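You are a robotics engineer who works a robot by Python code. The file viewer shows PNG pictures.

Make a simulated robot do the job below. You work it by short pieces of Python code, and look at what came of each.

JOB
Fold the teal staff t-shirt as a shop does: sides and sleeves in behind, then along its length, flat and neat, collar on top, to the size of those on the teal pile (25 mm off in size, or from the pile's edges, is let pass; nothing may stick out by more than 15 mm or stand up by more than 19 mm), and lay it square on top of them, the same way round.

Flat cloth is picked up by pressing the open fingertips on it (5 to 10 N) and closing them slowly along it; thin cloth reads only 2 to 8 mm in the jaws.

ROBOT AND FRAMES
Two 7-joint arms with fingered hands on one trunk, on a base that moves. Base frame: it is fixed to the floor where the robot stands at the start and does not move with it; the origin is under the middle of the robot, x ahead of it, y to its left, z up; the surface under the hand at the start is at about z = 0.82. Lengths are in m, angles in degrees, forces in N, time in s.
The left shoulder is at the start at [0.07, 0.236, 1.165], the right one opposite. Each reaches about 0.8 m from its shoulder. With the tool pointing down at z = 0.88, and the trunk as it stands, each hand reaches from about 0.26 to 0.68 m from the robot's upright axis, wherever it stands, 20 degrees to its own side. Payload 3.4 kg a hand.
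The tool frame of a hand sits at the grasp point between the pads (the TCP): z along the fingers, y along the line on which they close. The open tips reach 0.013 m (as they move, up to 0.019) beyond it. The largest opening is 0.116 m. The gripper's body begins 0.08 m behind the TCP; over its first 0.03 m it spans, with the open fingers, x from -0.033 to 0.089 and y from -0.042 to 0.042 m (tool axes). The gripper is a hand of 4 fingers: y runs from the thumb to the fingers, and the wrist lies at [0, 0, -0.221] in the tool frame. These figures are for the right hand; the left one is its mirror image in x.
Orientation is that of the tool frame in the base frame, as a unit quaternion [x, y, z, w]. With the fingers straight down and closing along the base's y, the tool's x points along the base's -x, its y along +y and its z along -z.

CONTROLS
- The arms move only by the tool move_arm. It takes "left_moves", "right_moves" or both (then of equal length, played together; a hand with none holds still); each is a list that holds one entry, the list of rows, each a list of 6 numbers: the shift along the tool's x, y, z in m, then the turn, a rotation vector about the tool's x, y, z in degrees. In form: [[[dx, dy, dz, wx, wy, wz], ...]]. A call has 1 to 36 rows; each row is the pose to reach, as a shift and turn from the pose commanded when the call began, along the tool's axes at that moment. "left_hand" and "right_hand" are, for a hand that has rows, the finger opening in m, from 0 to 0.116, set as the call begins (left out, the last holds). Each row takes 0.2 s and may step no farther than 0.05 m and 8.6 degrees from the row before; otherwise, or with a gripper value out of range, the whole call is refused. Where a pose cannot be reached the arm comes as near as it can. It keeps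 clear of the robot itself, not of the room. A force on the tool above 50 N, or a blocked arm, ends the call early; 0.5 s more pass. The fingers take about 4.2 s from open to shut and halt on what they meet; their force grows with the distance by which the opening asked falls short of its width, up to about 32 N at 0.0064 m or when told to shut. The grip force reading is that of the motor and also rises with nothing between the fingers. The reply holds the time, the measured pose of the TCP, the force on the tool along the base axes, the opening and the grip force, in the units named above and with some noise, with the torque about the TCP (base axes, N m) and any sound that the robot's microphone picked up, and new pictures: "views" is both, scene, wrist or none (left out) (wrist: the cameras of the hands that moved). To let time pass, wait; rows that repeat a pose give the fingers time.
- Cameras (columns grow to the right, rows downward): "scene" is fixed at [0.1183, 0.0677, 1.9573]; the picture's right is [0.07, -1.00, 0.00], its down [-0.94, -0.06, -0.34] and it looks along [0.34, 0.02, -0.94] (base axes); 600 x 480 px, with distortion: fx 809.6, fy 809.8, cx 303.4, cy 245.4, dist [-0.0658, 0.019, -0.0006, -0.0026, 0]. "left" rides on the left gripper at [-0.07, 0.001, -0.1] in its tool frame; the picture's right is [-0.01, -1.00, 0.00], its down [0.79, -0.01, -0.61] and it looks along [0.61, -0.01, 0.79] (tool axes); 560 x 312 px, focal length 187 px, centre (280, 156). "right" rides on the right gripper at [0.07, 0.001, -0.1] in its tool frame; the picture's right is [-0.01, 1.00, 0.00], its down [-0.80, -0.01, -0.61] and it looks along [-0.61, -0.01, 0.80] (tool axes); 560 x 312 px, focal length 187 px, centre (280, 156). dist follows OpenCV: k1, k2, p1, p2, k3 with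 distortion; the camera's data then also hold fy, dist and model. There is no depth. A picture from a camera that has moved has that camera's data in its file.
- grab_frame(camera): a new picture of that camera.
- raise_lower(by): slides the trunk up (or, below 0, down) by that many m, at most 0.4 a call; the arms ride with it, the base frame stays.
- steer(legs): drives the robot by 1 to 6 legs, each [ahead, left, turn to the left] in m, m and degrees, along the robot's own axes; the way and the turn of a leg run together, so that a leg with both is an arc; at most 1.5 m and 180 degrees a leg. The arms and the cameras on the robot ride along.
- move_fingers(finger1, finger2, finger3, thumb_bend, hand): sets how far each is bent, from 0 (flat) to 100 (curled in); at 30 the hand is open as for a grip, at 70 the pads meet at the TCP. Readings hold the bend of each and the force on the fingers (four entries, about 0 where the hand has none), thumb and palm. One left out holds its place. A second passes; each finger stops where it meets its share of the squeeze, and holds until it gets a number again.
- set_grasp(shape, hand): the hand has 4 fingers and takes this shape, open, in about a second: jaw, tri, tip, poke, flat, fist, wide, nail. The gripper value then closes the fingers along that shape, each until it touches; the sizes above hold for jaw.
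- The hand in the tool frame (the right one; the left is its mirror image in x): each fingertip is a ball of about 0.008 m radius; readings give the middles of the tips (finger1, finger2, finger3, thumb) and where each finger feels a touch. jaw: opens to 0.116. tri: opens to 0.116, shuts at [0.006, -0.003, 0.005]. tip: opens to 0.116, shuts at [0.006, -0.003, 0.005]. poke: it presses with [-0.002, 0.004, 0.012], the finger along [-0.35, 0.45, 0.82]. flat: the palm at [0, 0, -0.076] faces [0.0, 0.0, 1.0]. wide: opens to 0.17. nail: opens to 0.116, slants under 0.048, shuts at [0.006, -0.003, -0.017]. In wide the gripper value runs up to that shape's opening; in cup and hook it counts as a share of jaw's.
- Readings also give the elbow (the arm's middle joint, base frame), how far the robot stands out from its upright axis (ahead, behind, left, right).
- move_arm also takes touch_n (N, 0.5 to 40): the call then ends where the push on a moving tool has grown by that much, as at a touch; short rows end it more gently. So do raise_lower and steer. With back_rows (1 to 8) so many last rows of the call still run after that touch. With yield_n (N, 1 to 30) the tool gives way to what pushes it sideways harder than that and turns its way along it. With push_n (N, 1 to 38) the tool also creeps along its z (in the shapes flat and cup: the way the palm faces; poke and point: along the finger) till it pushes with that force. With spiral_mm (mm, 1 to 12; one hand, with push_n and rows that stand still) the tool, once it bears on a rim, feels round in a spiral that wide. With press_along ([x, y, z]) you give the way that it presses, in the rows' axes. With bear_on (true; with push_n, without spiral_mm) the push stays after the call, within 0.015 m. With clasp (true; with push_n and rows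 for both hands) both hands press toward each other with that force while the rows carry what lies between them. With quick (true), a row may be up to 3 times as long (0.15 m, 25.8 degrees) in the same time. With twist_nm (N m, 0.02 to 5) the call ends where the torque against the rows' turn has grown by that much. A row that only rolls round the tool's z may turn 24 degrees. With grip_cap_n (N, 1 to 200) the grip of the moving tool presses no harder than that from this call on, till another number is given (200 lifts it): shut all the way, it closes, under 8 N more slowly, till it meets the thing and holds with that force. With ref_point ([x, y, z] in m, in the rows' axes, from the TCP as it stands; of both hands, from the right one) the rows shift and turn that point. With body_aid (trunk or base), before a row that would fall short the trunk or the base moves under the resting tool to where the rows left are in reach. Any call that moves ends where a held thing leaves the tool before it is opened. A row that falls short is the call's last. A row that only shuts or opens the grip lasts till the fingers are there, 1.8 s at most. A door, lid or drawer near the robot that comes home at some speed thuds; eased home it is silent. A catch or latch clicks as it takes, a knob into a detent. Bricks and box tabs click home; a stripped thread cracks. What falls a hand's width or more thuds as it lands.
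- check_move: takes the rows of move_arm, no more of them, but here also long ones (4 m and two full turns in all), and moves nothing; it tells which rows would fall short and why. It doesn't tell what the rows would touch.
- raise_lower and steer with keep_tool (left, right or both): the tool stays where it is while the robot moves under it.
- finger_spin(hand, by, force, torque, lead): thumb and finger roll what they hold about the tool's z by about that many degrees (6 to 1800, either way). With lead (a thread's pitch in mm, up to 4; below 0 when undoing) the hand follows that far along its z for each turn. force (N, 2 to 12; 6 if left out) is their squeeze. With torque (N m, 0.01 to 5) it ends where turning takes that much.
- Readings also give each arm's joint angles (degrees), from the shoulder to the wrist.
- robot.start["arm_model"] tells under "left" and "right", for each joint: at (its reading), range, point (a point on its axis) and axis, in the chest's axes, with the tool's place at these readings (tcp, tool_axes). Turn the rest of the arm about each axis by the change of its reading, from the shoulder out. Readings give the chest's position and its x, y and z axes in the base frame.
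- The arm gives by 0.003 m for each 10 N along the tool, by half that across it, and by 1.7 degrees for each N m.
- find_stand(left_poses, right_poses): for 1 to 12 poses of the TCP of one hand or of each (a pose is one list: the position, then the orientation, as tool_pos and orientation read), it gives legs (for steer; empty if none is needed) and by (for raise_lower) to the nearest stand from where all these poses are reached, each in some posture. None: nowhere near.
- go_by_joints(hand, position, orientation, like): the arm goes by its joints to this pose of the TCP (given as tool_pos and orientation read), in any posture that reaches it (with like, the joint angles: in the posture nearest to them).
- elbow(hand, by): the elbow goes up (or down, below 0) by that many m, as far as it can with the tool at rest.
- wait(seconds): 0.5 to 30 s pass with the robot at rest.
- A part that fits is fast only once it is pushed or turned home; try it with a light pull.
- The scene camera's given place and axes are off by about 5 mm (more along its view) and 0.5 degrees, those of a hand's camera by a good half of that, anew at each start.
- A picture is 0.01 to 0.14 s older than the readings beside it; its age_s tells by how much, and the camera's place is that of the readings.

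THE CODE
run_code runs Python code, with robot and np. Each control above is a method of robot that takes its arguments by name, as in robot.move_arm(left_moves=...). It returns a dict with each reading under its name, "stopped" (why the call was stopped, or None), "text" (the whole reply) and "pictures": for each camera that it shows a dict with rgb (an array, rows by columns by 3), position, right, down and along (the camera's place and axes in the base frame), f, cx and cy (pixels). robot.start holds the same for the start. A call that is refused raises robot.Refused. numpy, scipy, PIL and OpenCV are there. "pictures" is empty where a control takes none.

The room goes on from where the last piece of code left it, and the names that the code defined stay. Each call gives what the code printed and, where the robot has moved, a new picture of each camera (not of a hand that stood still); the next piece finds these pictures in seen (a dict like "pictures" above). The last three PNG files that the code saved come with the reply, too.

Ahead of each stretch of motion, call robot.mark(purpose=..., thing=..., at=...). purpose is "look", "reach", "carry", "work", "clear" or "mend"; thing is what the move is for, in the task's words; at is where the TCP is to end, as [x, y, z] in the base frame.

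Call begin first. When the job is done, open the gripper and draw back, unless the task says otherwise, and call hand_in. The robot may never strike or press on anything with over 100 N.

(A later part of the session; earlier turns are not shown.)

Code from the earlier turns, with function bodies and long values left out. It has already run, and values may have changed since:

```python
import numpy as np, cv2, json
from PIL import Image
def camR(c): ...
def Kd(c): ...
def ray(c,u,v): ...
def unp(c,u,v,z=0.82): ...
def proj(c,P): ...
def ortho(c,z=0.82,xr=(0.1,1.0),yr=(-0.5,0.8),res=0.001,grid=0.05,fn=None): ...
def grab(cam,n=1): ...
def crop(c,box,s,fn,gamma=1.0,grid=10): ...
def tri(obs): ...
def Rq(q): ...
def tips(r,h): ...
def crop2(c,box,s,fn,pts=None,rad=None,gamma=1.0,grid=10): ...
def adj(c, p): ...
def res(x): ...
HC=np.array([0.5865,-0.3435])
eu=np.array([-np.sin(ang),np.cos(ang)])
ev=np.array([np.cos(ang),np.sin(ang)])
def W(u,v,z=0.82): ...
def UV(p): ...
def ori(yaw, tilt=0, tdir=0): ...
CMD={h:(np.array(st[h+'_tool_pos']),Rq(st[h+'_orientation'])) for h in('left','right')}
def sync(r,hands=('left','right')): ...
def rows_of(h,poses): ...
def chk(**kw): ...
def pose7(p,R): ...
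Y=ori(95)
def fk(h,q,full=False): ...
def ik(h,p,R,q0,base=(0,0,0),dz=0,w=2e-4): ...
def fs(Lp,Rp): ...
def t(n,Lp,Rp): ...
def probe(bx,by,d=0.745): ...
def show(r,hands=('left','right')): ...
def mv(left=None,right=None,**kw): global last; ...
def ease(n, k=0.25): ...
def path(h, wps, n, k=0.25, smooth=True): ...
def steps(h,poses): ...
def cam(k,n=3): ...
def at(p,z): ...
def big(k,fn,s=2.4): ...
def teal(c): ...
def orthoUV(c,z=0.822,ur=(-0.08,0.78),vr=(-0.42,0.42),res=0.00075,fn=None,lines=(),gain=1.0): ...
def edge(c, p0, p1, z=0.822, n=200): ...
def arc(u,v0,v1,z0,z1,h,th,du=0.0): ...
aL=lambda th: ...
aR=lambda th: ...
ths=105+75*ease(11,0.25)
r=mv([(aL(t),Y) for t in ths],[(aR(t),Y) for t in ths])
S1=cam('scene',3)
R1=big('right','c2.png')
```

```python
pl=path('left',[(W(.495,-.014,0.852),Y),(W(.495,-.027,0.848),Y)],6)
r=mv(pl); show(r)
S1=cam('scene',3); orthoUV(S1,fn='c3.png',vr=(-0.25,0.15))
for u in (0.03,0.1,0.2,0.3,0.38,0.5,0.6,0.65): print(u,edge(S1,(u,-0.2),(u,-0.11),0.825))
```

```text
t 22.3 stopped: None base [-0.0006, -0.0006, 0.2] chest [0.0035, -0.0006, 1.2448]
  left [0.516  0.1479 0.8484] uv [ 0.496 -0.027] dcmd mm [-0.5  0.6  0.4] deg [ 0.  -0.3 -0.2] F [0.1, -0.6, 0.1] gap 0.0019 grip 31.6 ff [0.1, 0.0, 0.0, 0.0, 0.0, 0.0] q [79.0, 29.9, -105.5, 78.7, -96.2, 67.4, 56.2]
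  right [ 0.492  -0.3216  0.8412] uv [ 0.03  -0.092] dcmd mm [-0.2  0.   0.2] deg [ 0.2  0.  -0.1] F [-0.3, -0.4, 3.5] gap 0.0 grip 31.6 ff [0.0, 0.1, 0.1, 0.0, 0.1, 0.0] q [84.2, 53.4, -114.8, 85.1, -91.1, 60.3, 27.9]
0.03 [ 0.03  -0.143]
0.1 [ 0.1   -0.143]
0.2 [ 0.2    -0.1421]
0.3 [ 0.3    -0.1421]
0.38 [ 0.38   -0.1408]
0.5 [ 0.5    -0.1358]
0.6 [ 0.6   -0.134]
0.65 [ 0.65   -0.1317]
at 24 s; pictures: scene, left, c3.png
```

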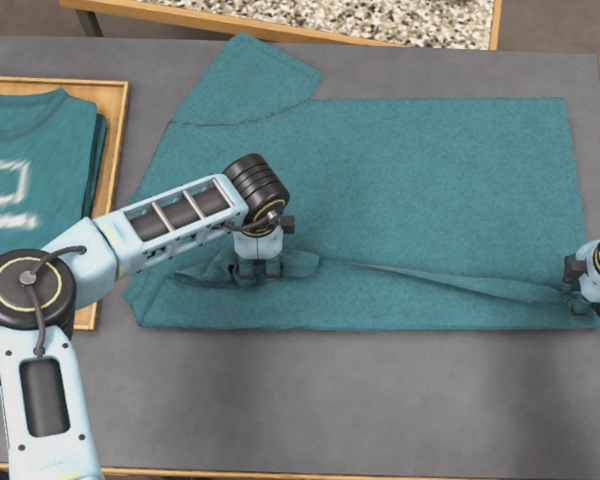

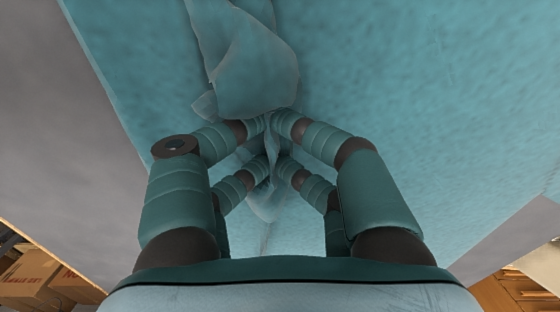

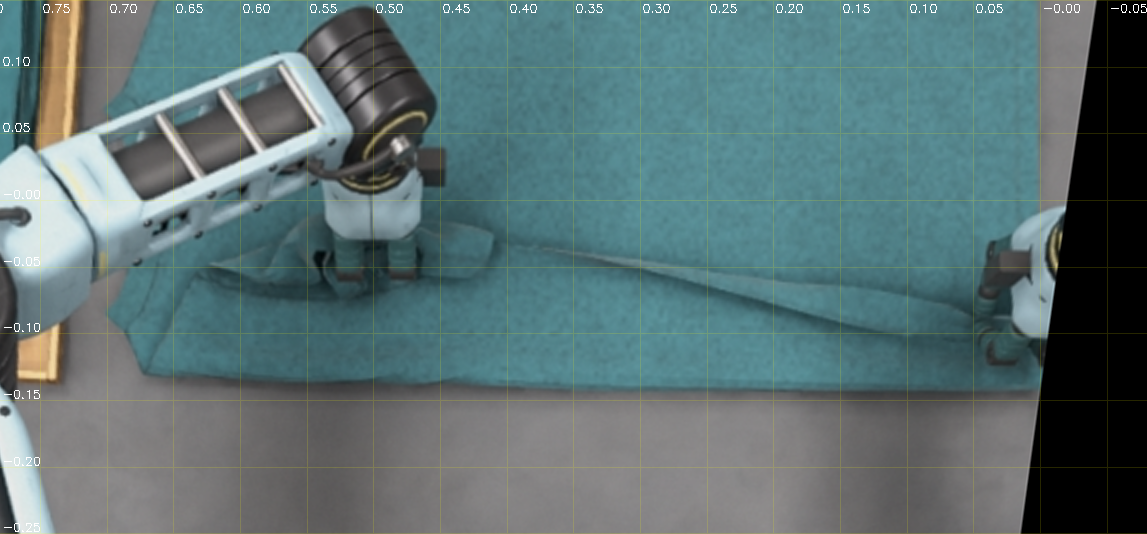

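```python
robot.mark(purpose='mend',thing='near sleeve fold line of the teal t-shirt',at=list(map(float,W(.495,-.012,0.846))))
pl=path('left',[(W(.496,-.045,0.885),Y),(W(.498,-.105,0.945),Y),(W(.499,-.146,0.963),Y)],11)
r=mv(pl); 
S1=cam('scene',2)
print([edge(S1,(u,-0.21),(u,-0.11),0.825)[1] for u in (0.03,0.1,0.2,0.3,0.38,0.5,0.6,0.65)])
pl=path('left',[(W(.498,-.108,0.955),Y),(W(.497,-.06,0.902),Y),(W(.495,-.014,0.847),Y)],13)
r=mv(pl); show(r)
S1=cam('scene',3); orthoUV(S1,fn='c3.png',vr=(-0.25,0.15))
print([edge(S1,(u,-0.21),(u,-0.11),0.825)[1] for u in (0.03,0.1,0.2,0.3,0.38,0.5,0.6,0.65)])
```

```text
[np.float64(-0.1432), np.float64(-0.1437), np.float64(-0.1462), np.float64(-0.1502), np.float64(-0.1512), np.float64(-0.1472), np.float64(-0.1432), np.float64(-0.1346)]
t 30.7 stopped: None base [-0.0006, -0.0006, 0.2] chest [0.0035, -0.0006, 1.2447]
  left [0.5283 0.1484 0.8471] uv [ 0.495 -0.015] dcmd mm [-1.1  0.   0.1] deg [ 0.1 -0.1 -0.2] F [-0.4, -0.3, 0.7] gap 0.0019 grip 31.8 ff [0.0, 0.1, 0.0, 0.0, 0.1, 0.0] q [78.8, 27.9, -105.4, 74.3, -94.7, 67.4, 53.5]
  right [ 0.4921 -0.3214  0.8411] uv [ 0.03  -0.092] dcmd mm [-0.1  0.2  0.1] deg [ 0.2  0.  -0.1] F [-0.7, -0.1, 3.7] gap 0.0 grip 31.9 ff [0.1, 0.1, 0.0, 0.0, 0.0, 0.0] q [85.6, 53.0, -116.7, 85.1, -90.2, 59.4, 27.9]
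[np.float64(-0.1432), np.float64(-0.1427), np.float64(-0.1432), np.float64(-0.1437), np.float64(-0.1437), np.float64(-0.1432), np.float64(-0.1391), np.float64(-0.1336)]
at 31 s; pictures: scene, left, c3.png
```

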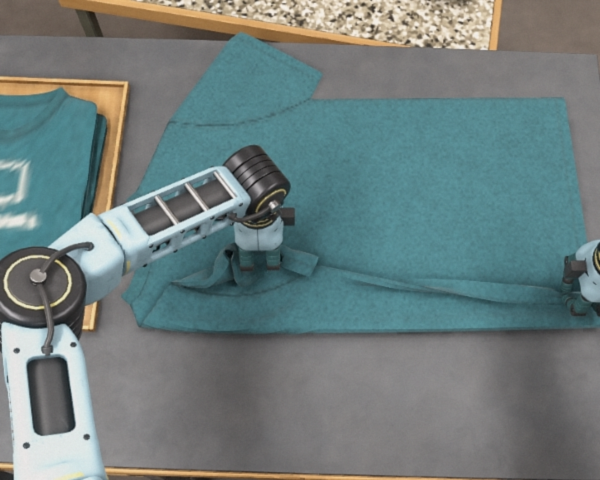

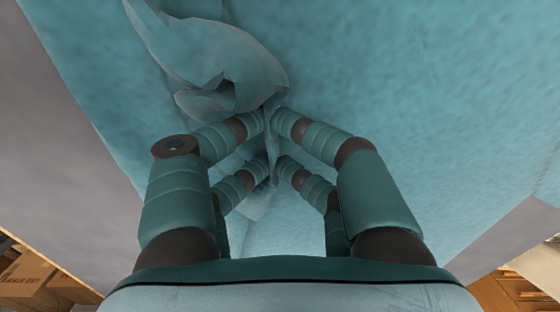

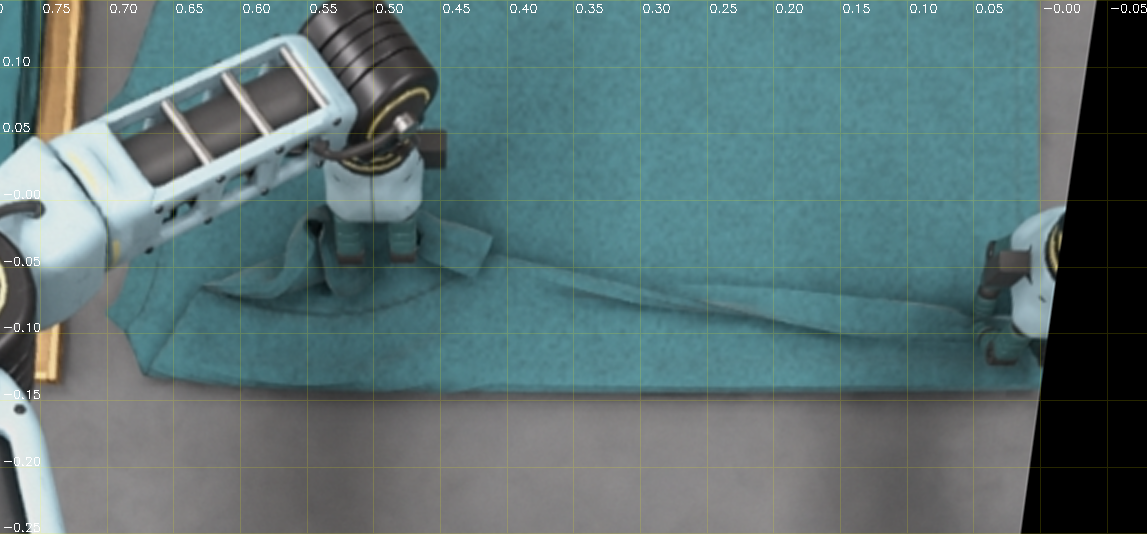

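```python
robot.mark(purpose='work',thing='let go and smooth the near flap and sleeve flat',at=list(map(float,W(.50,0.03,0.846))))
n=10; s=ease(n,0.15)
pl=[(W(.495+0.004*a,-.014+0.045*a,0.847-0.001*a),Y) for a in s]
pr=[(W(.030,-.092+0.045*a,0.8445),Y) for a in s]
r=mv(pl,pr,left_hand=0.05,right_hand=0.05); show(r)
S1=cam('scene',3); orthoUV(S1,fn='c3.png',vr=(-0.25,0.15)); big('left','c1.png'); R1=big('right','c2.png');
```

```text
t 33.3 stopped: None base [-0.0006, -0.0006, 0.2] chest [0.0043, -0.0007, 1.2447]
  left [0.5732 0.156  0.8461] uv [0.499 0.03 ] dcmd mm [-0.7 -0.3  0.1] deg [ 0.  -0.2 -0.2] F [-0.4, -0.2, 0.0] gap 0.0508 grip 0.0 ff [0.0, 0.0, 0.0, 0.0, 0.0, 0.0] q [77.1, 20.8, -102.9, 57.0, -91.1, 68.5, 42.6]
  right [ 0.5369 -0.3177  0.8442] uv [ 0.03  -0.047] dcmd mm [-0.2  0.  -0.3] deg [ 0.2  0.1 -0.1] F [-0.2, 0.4, 0.1] gap 0.0508 grip 0.0 ff [0.1, 0.1, 0.1, 0.0, 0.0, 0.0] q [83.3, 44.9, -113.5, 71.2, -85.1, 61.7, 21.2]
at 34 s; pictures: scene, right, left, c3.png, c1.png, c2.png
```

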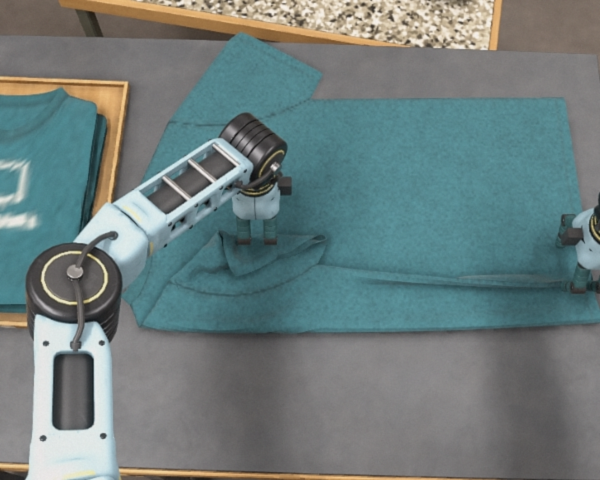

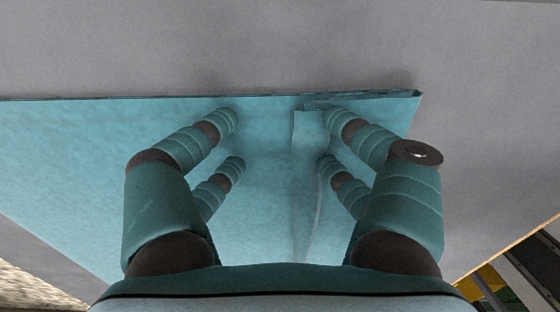

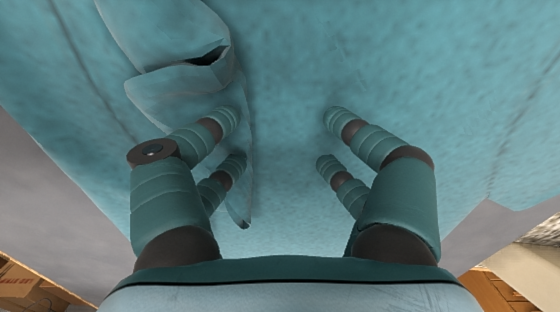

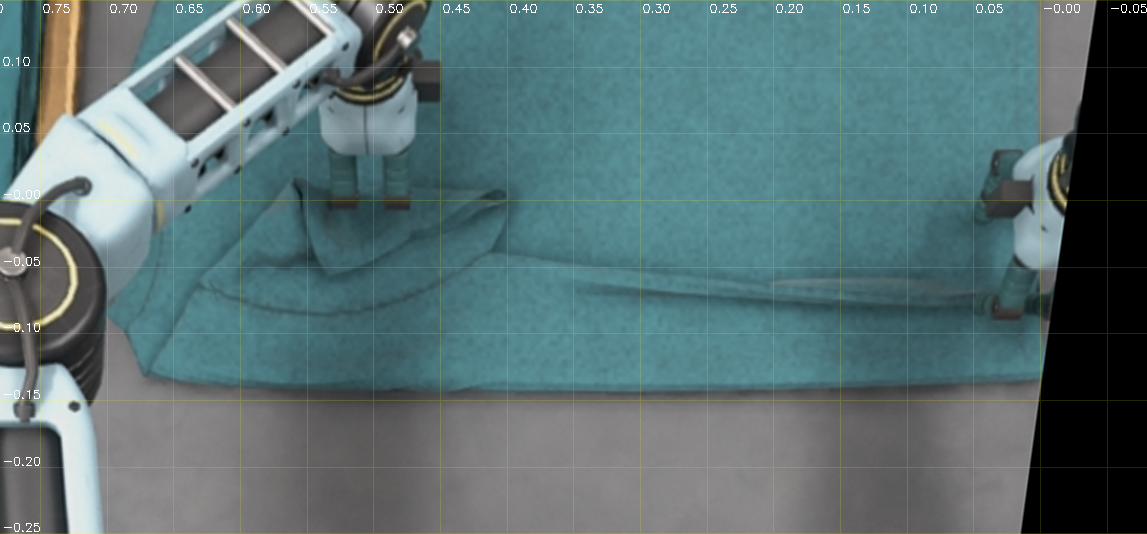

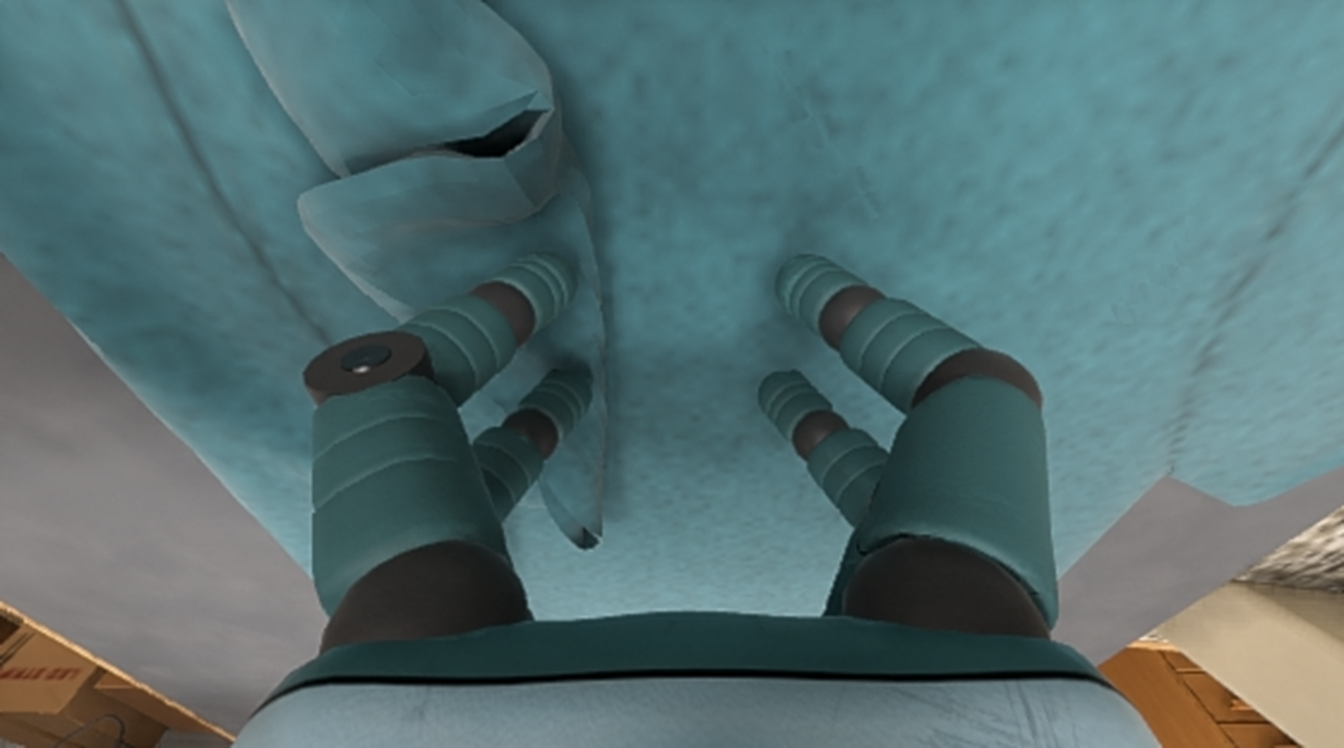

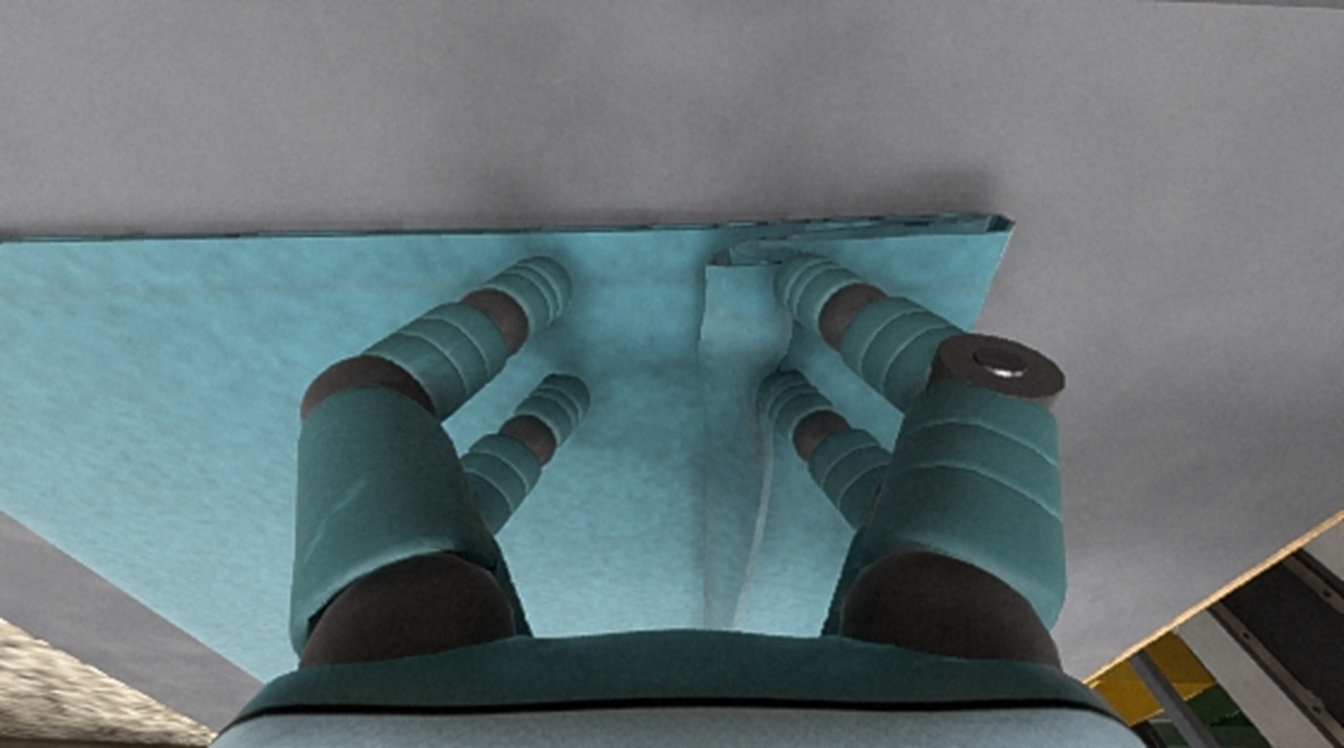

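```python
n=10; s=ease(n,0.2)
pr=[(W(.030,-.047+0.05*a,0.8445-min(1,a*6)*0.0025),Y) for a in s]
r=mv(None,pr); show(r,['right'])
S1=cam('scene',3); orthoUV(S1,fn='c3.png',vr=(-0.25,0.15)); R1=big('right','c2.png');
print([edge(S1,(u,-0.21),(u,-0.11),0.825)[1] for u in (0.03,0.1,0.2,0.3,0.38,0.5,0.6,0.65)])
```

```text
t 35.9 stopped: None base [-0.0006, -0.0006, 0.2] chest [0.0044, -0.0004, 1.2447]
  right [ 0.5865 -0.3134  0.8418] uv [0.03  0.003] dcmd mm [-0.4 -0.  -0.2] deg [ 0.2  0.1 -0.2] F [-0.8, 0.1, 0.5] gap 0.0508 grip 0.0 ff [0.0, 0.0, 0.0, 0.1, 0.0, 0.0] q [79.2, 32.7, -109.5, 48.9, -79.7, 64.8, 10.7]
[np.float64(-0.21), np.float64(-0.2085), np.float64(-0.1216), np.float64(-0.1311), np.float64(-0.1361), np.float64(-0.1396), np.float64(-0.1386), np.float64(-0.1351)]
at 36 s; pictures: scene, right, c3.png, c2.png
```

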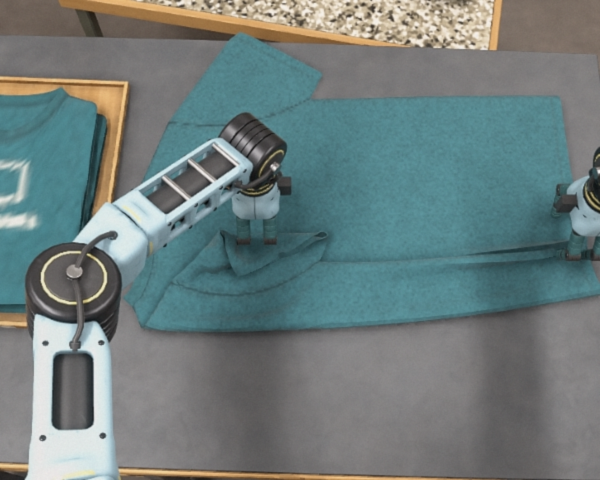

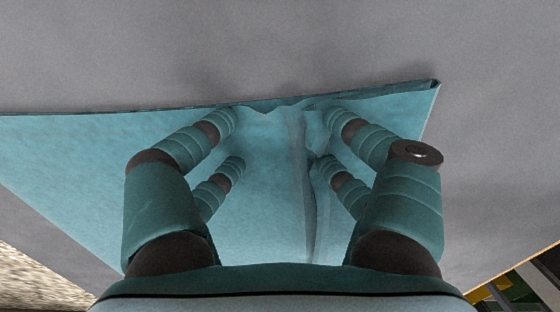

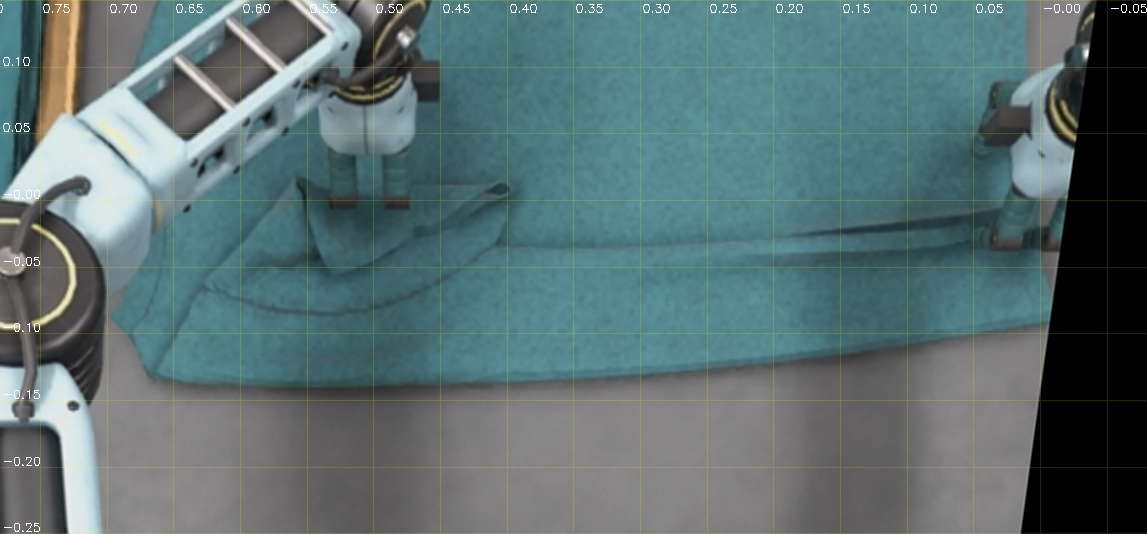

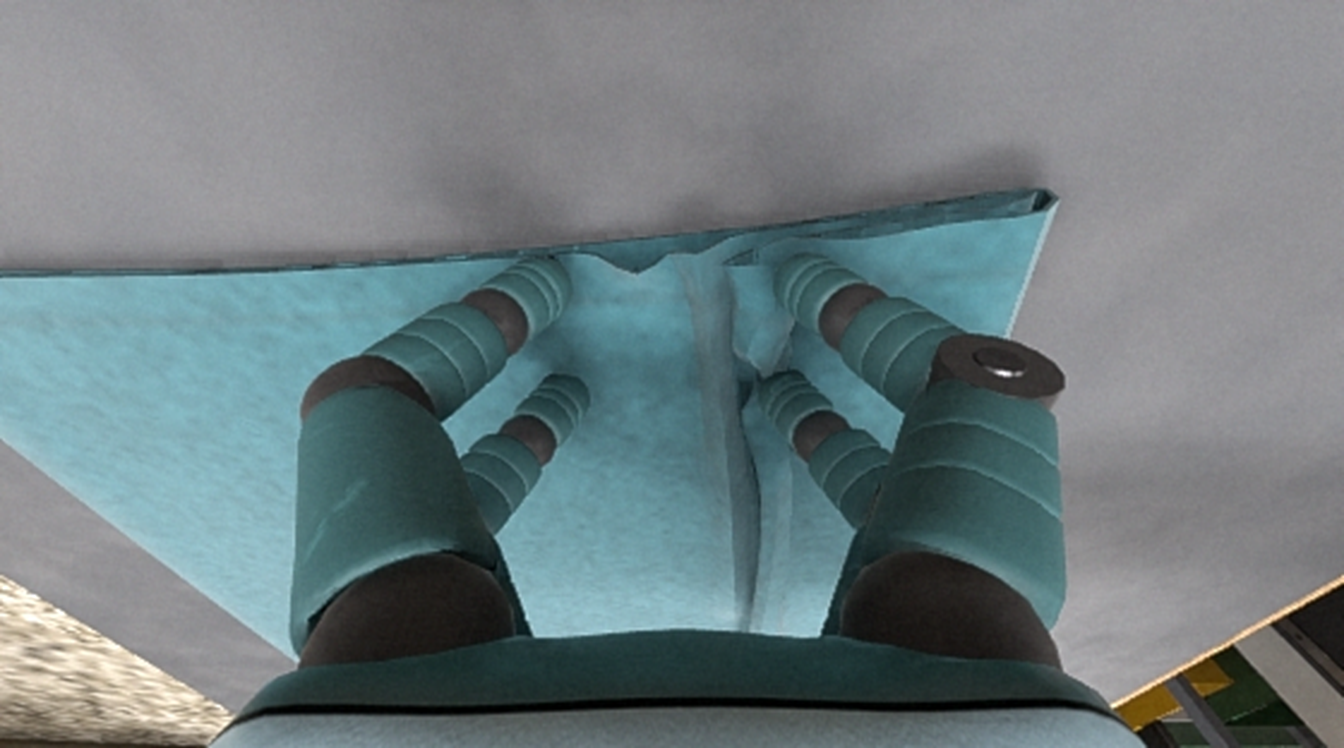

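```python
robot.mark(purpose='mend',thing='slide the hem end of the near fold back',at=list(map(float,W(.03,-0.047,0.8415))))
n=10; s=ease(n,0.2)
pr=[(W(.030,.003-0.05*a,0.842-min(1,a*6)*0.0008),Y) for a in s]
r=mv(None,pr); show(r,['right'])
S1=cam('scene',3); orthoUV(S1,fn='c3.png',vr=(-0.25,0.40)); R1=big('right','c2.png');
print([edge(S1,(u,-0.19),(u,-0.07),0.825)[1] for u in (0.03,0.1,0.2,0.3,0.38,0.5,0.6,0.65)])
print([edge(S1,(u,0.28),(u,0.2))[1] for u in (0.03,0.1,0.2,0.3,0.38)])
```

```text
t 38.4 stopped: None base [-0.0006, -0.0006, 0.2] chest [0.0044, -0.0008, 1.2447]
  right [ 0.5371 -0.3176  0.8404] uv [ 0.03  -0.047] dcmd mm [ 0.   0.1 -0.8] deg [ 0.2  0.  -0.2] F [0.5, -0.1, -0.1] gap 0.0505 grip 0.1 ff [0.0, 0.1, 0.1, 0.1, 0.0, 0.0] q [82.4, 44.7, -112.7, 70.7, -85.7, 61.5, 21.2]
[np.float64(-0.1255), np.float64(-0.1249), np.float64(-0.1273), np.float64(-0.1327), np.float64(-0.1363), np.float64(-0.1399), np.float64(-0.1393), np.float64(-0.1351)]
[np.float64(0.2511), np.float64(0.2486), np.float64(0.2458), np.float64(0.243), np.float64(0.2414)]
at 38 s; pictures: scene, right, c3.png, c2.png
```

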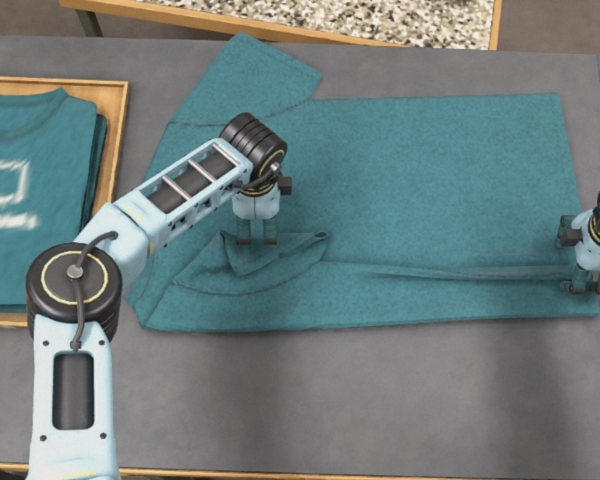

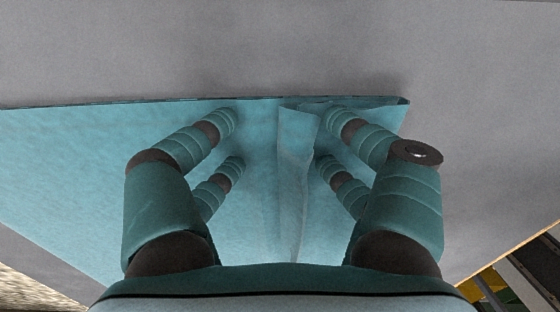

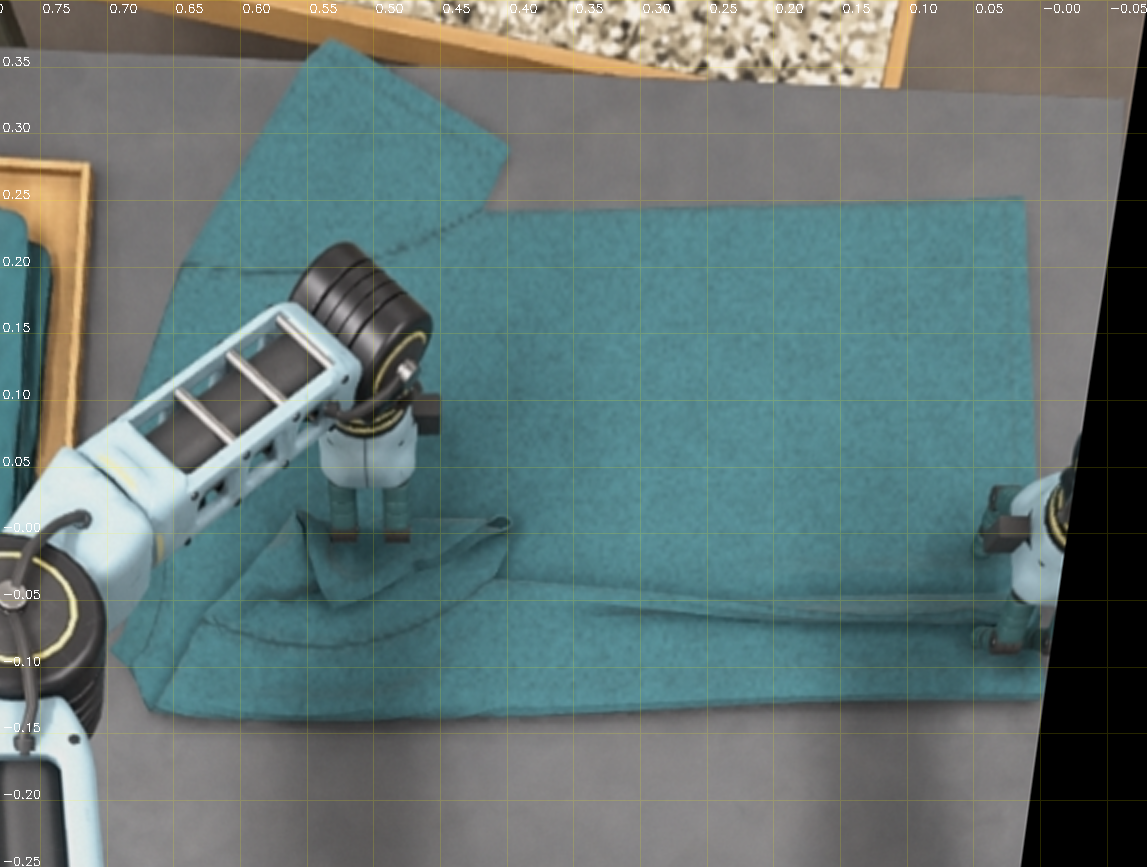

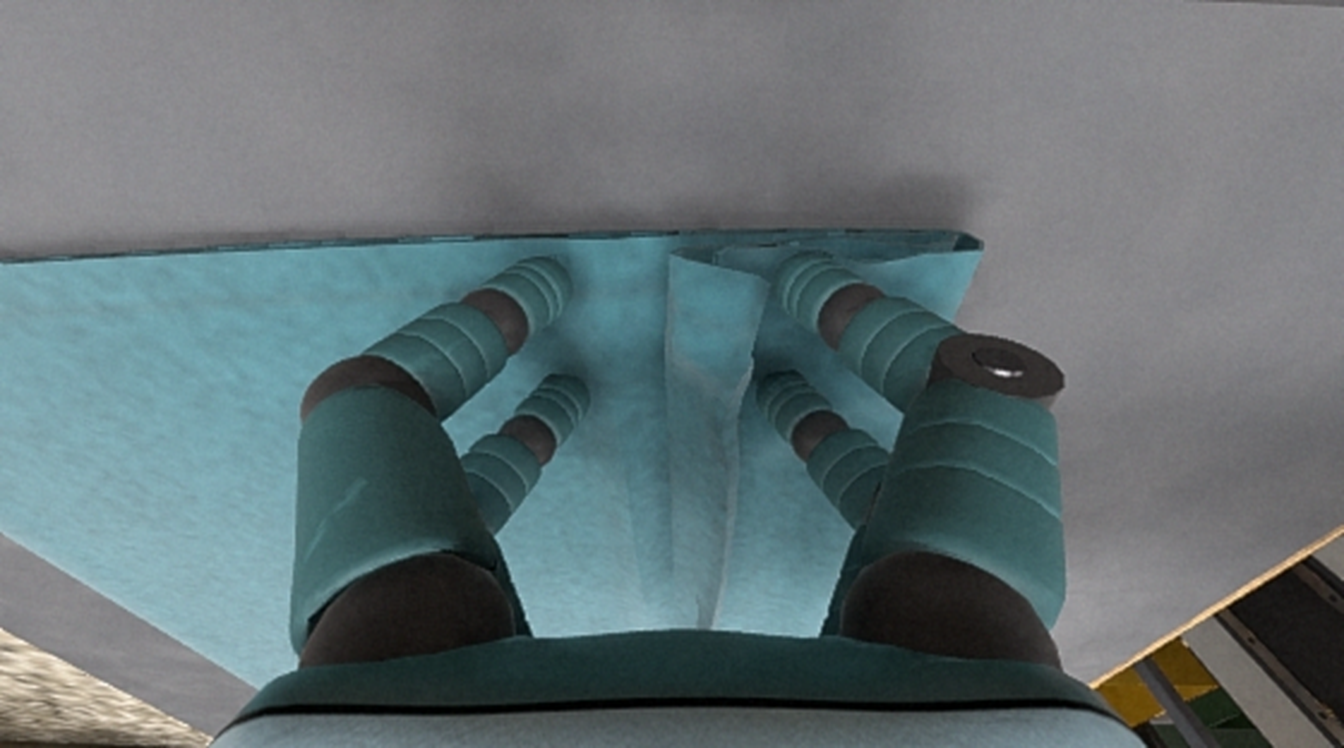

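```python
S1,L1,R1=cam('scene',6),cam('left',4),cam('right',4)
crop(S1,(160,215,345,310),7,'c1.png',0.8)
crop(L1,(80,0,280,240),5,'c2.png',0.8)
crop(R1,(200,80,420,270),5,'c3.png',0.8)
```

```text
at 38 s; pictures: c1.png, c2.png, c3.png
```

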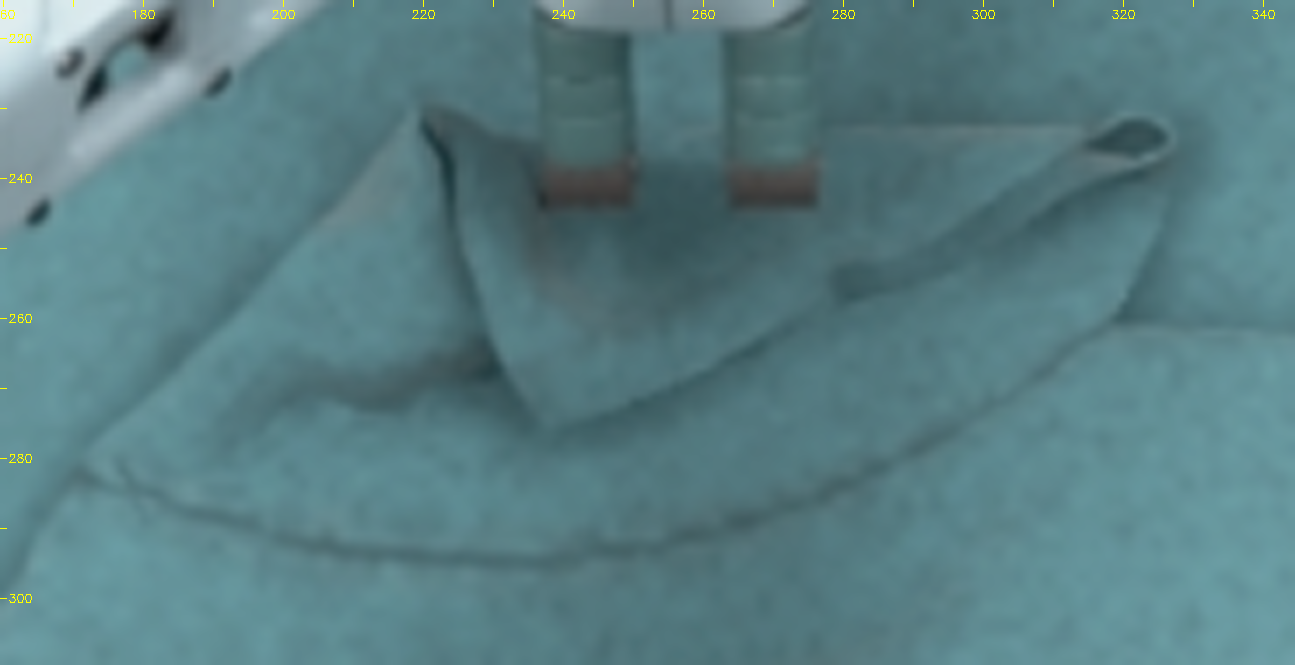

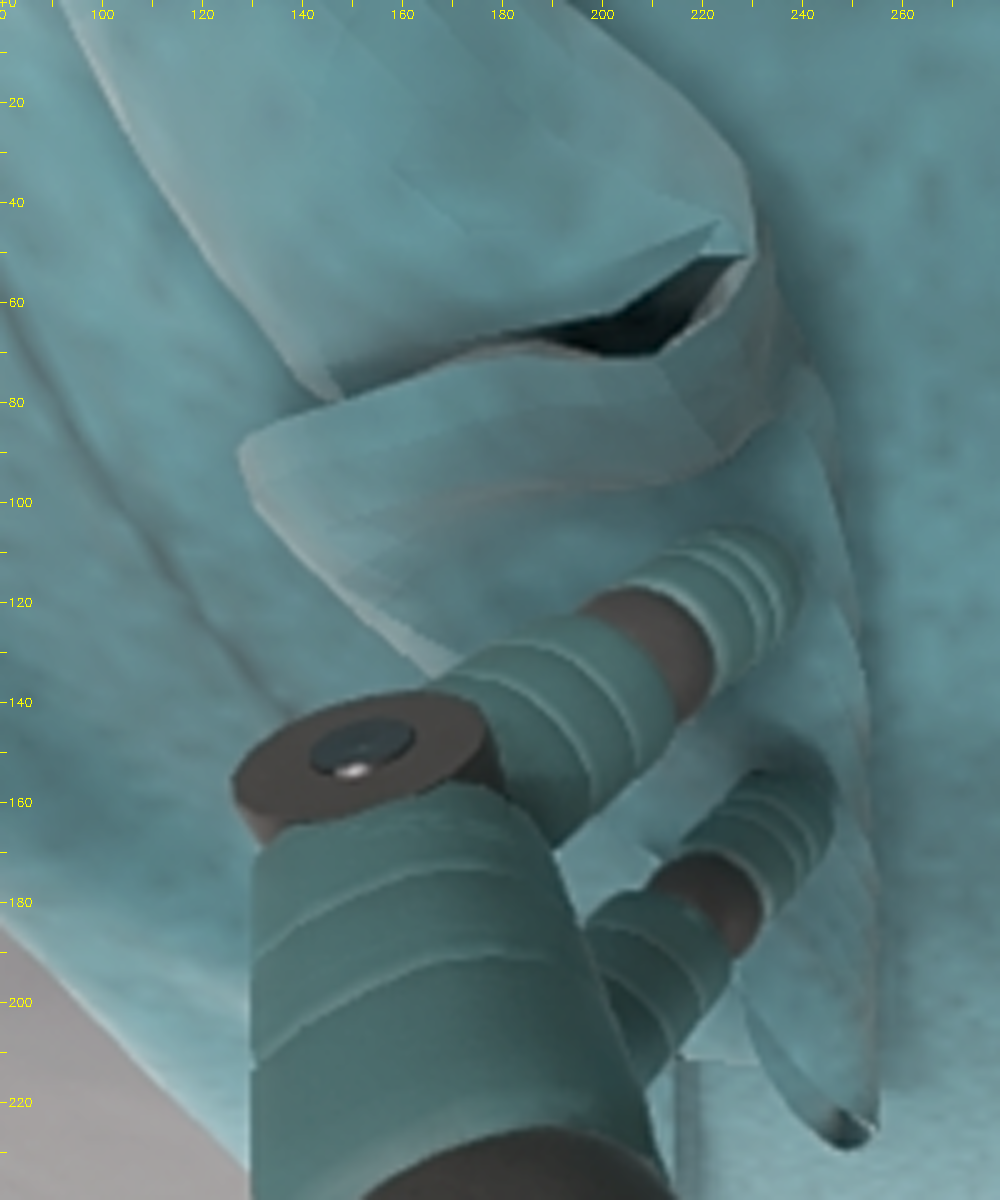

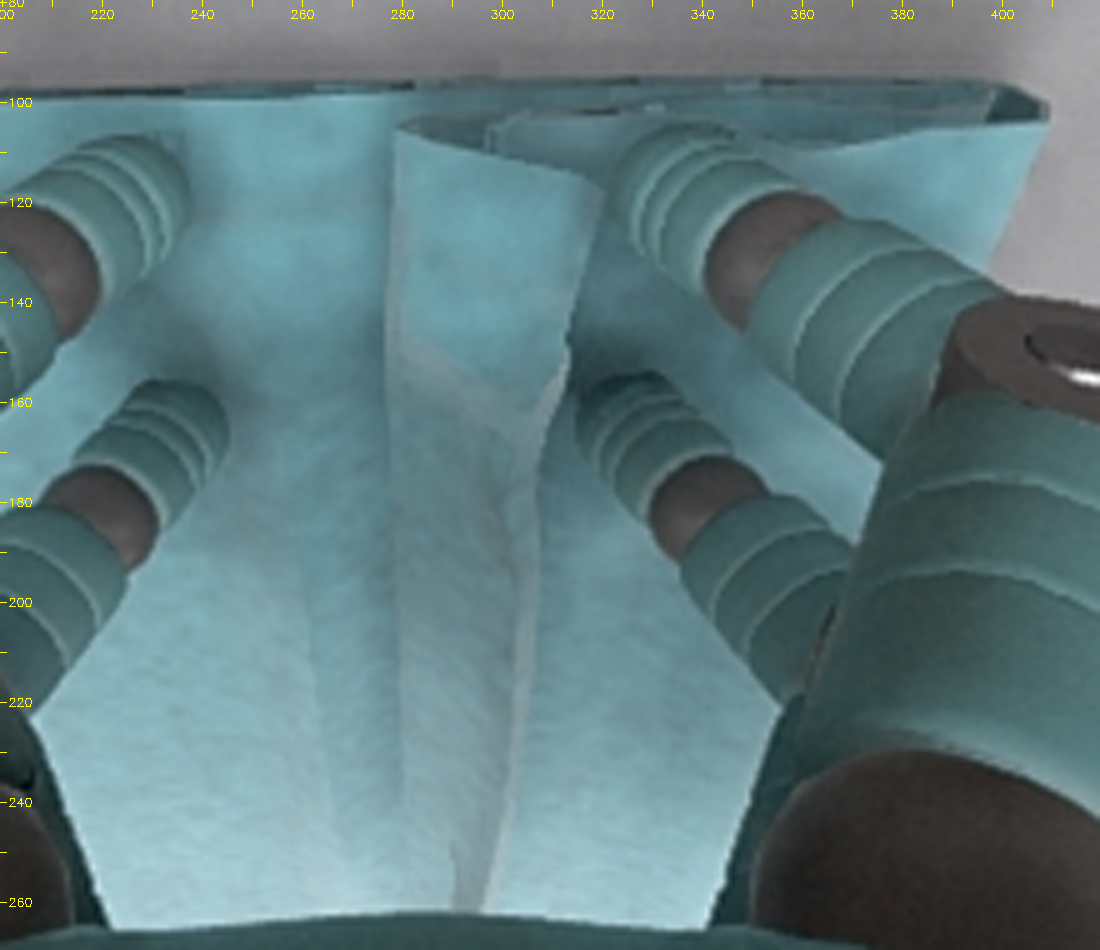

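```python
def T(*o):
    p,e=tri(o); print(UV(p).round(4),'z',p[2].round(4),e); return p
T((S1,(237.5,276)),(L1,(128,92)))
T((S1,(220,231)),(L1,(229,51)))
T((S1,(231,268)),(L1,(148,79)))
T((S1,(325,235)),(L1,(252,228)))
T((S1,(224,240)),(L1,(210,70)))
# hem fold-back tip: assume it lies over the hem line u=0..0.003
for u0 in (0.0,0.003):
  for px in [(320,117),(278,106),(409,103),(399,96),(360,110)]:
    o=R1['position']; d=ray(R1,*px); t_=(u0-UV(o)[0])/(d[:2]@eu); p=o+d*t_; print(px,UV(p).round(4),p[2].round(4))
```

```text
[ 0.5297 -0.0592] z 0.8311 [[0.0, -0.0], [-0.0, -0.1]]
[0.5547 0.0078] z 0.8424 [[0.7, -0.3], [-1.1, -2.3]]
[ 0.5382 -0.0456] z 0.8293 [[0.9, -0.3], [-1.7, -2.5]]
[0.3992 0.0036] z 0.8396 [[0.7, -2.1], [-2.8, -1.7]]
[ 0.5472 -0.0048] z 0.84 [[1.8, -0.8], [-3.2, -5.5]]
(320, 117) [ 0.     -0.0665] 0.8553
(278, 106) [-0.     -0.0463] 0.8414
(409, 103) [ 0.    -0.118] 0.8392
(399, 96) [ 0.    -0.118] 0.8284
(360, 110) [-0.     -0.0883] 0.8477
(320, 117) [ 0.003 -0.068] 0.8491
(278, 106) [ 0.003  -0.0462] 0.8342
(409, 103) [ 0.003  -0.1233] 0.8318
(399, 96) [ 0.003  -0.1233] 0.8202
(360, 110) [ 0.003  -0.0914] 0.841
at 38 s; pictures: none, as the robot has not moved
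```

```python
robot.mark(purpose='mend',thing='tip the turned-back edge of the near flap flat',at=list(map(float,W(.05,0.0,0.847))))
pr=path('right',[(W(.030,-.048,0.8465),Y),(W(.032,-.03,0.847),Y),(W(.04,0.0,0.847),Y)],10,0.2)
r=mv(None,pr); show(r,['right'])
S1=cam('scene',3); orthoUV(S1,fn='c3.png',vr=(-0.25,0.15)); R1=big('right','c2.png');
print([edge(S1,(u,-0.19),(u,-0.07),0.825)[1] for u in (0.03,0.1,0.2,0.3,0.38,0.5,0.6,0.65)])
```

```text
t 40.8 stopped: None base [-0.0006, -0.0006, 0.2] chest [0.0046, -0.0005, 1.2447]
  right [ 0.5832 -0.3034  0.8461] uv [0.04 0.  ] dcmd mm [ 0.2  0.3 -0.9] deg [ 0.2  0.1 -0.1] F [-0.6, -0.2, -0.1] gap 0.0505 grip 0.1 ff [0.1, 0.1, 0.0, 0.1, 0.0, 0.1] q [79.9, 33.6, -109.2, 52.5, -81.2, 65.1, 13.6]
[np.float64(-0.1201), np.float64(-0.1231), np.float64(-0.1273), np.float64(-0.1327), np.float64(-0.1363), np.float64(-0.1393), np.float64(-0.1393), np.float64(-0.1351)]
at 41 s; pictures: scene, right, c3.png, c2.png
```

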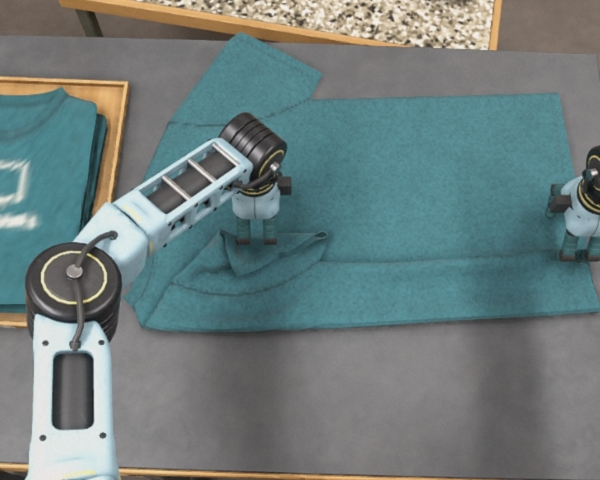

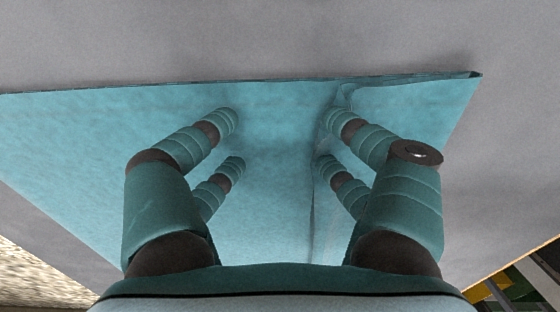

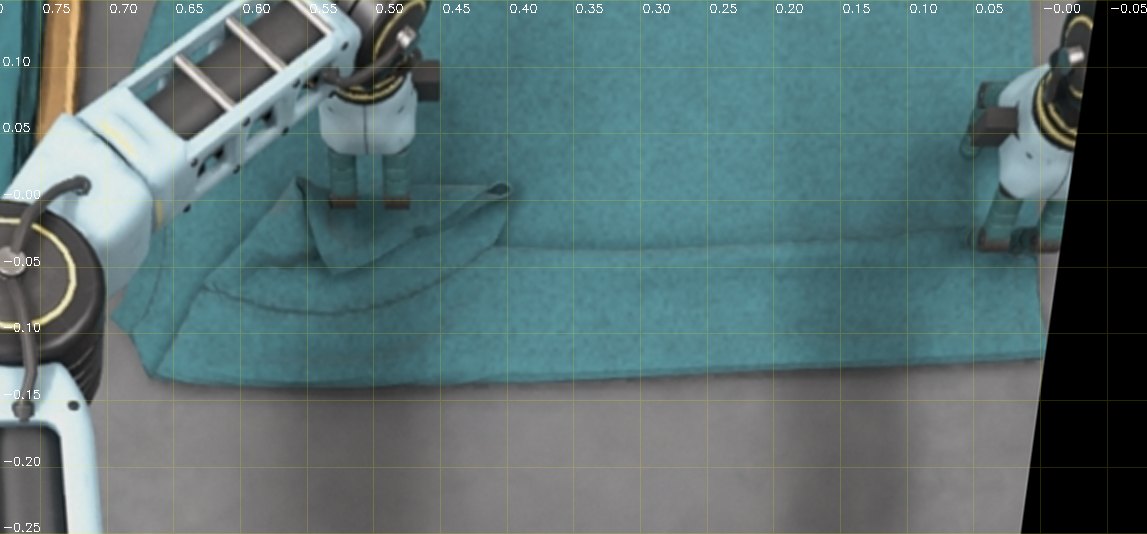

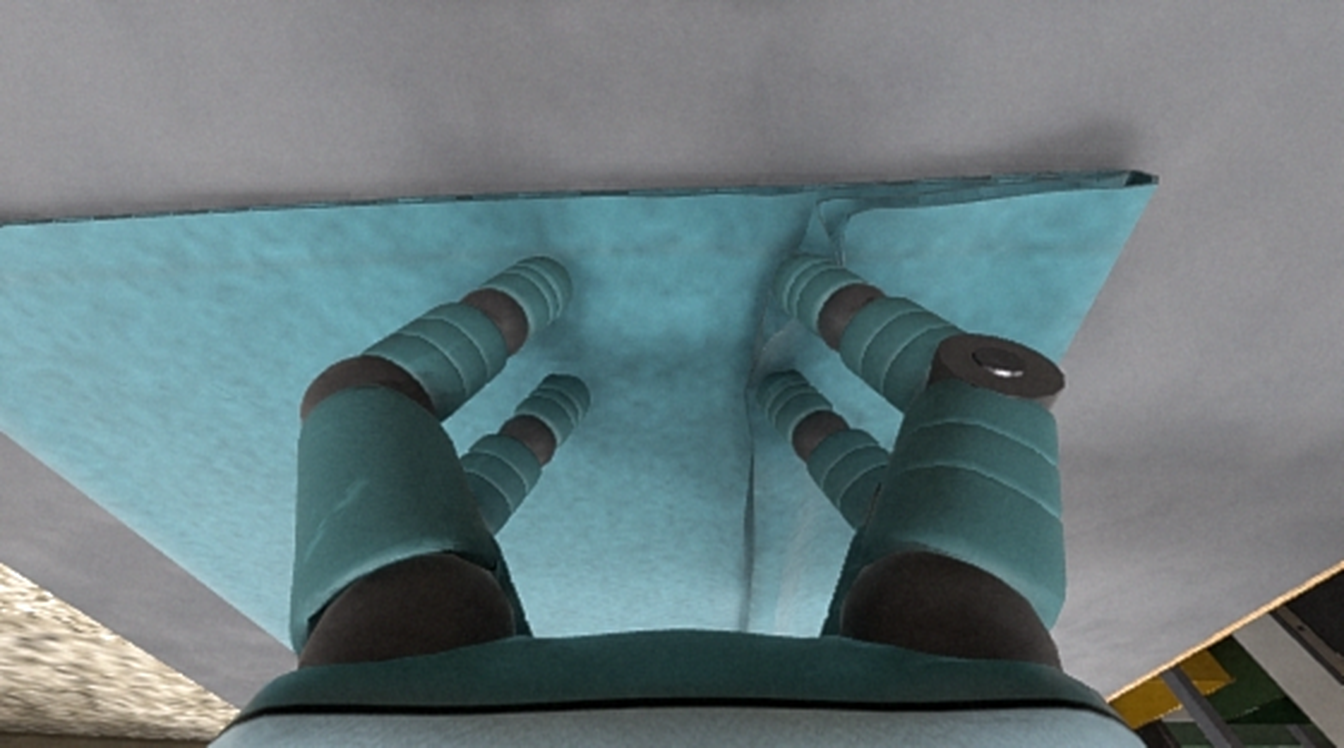

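```python
def tip_pose(u,v,zb,R,yt,xt=0.0):
    # pose that puts the ball at tool (xt,yt,0.005) with its underside at height zb over (u,v)
    return (W(u,v,zb+0.008)-R@np.array([xt,yt,0.005]),R)
Rp=ori(95,38,5)
pin=lambda zb: tip_pose(.515,-.127,zb,Rp,0.011)
def strokeL(v,zb,u=.522):
    return tip_pose(u,v,zb,ori(95,np.interp(v,[-.07,.11],[8,28]),5),0.033)
n=24
pr=path('right',[(W(.043,0.018,0.849),Y),(W(.08,0.02,0.885),Y),(W(.30,-.10,0.90),ori(95,25,5)),(W(.46,-.135,0.885),Rp),pin(0.845)],n,0.15)
pl=path('left',[(W(.50,0.032,0.875),Y),(W(.515,-.02,0.882),ori(95,5,5)),strokeL(-.07,0.848)],n,0.2)
print(steps('left',pl),steps('right',pr))
chk(left=pl+[strokeL(v,0.831) for v in(-.07,0,.06,.11)],right=pr+[pin(0.826)]*4);
```

```text
(np.float64(0.007), np.float64(0.6)) (np.float64(0.033), np.float64(2.5))
every row is in reach
left fingertips at the last pose, as now bent (base frame): [[0.648, 0.205, 0.84], [0.651, 0.167, 0.841], [0.71, 0.172, 0.872], [0.706, 0.209, 0.871]]
right fingertips at the last pose, as now bent (base frame): [[0.398, 0.138, 0.82], [0.396, 0.176, 0.819], [0.447, 0.18, 0.861], [0.45, 0.143, 0.861]]
at 41 s; pictures: scene
```

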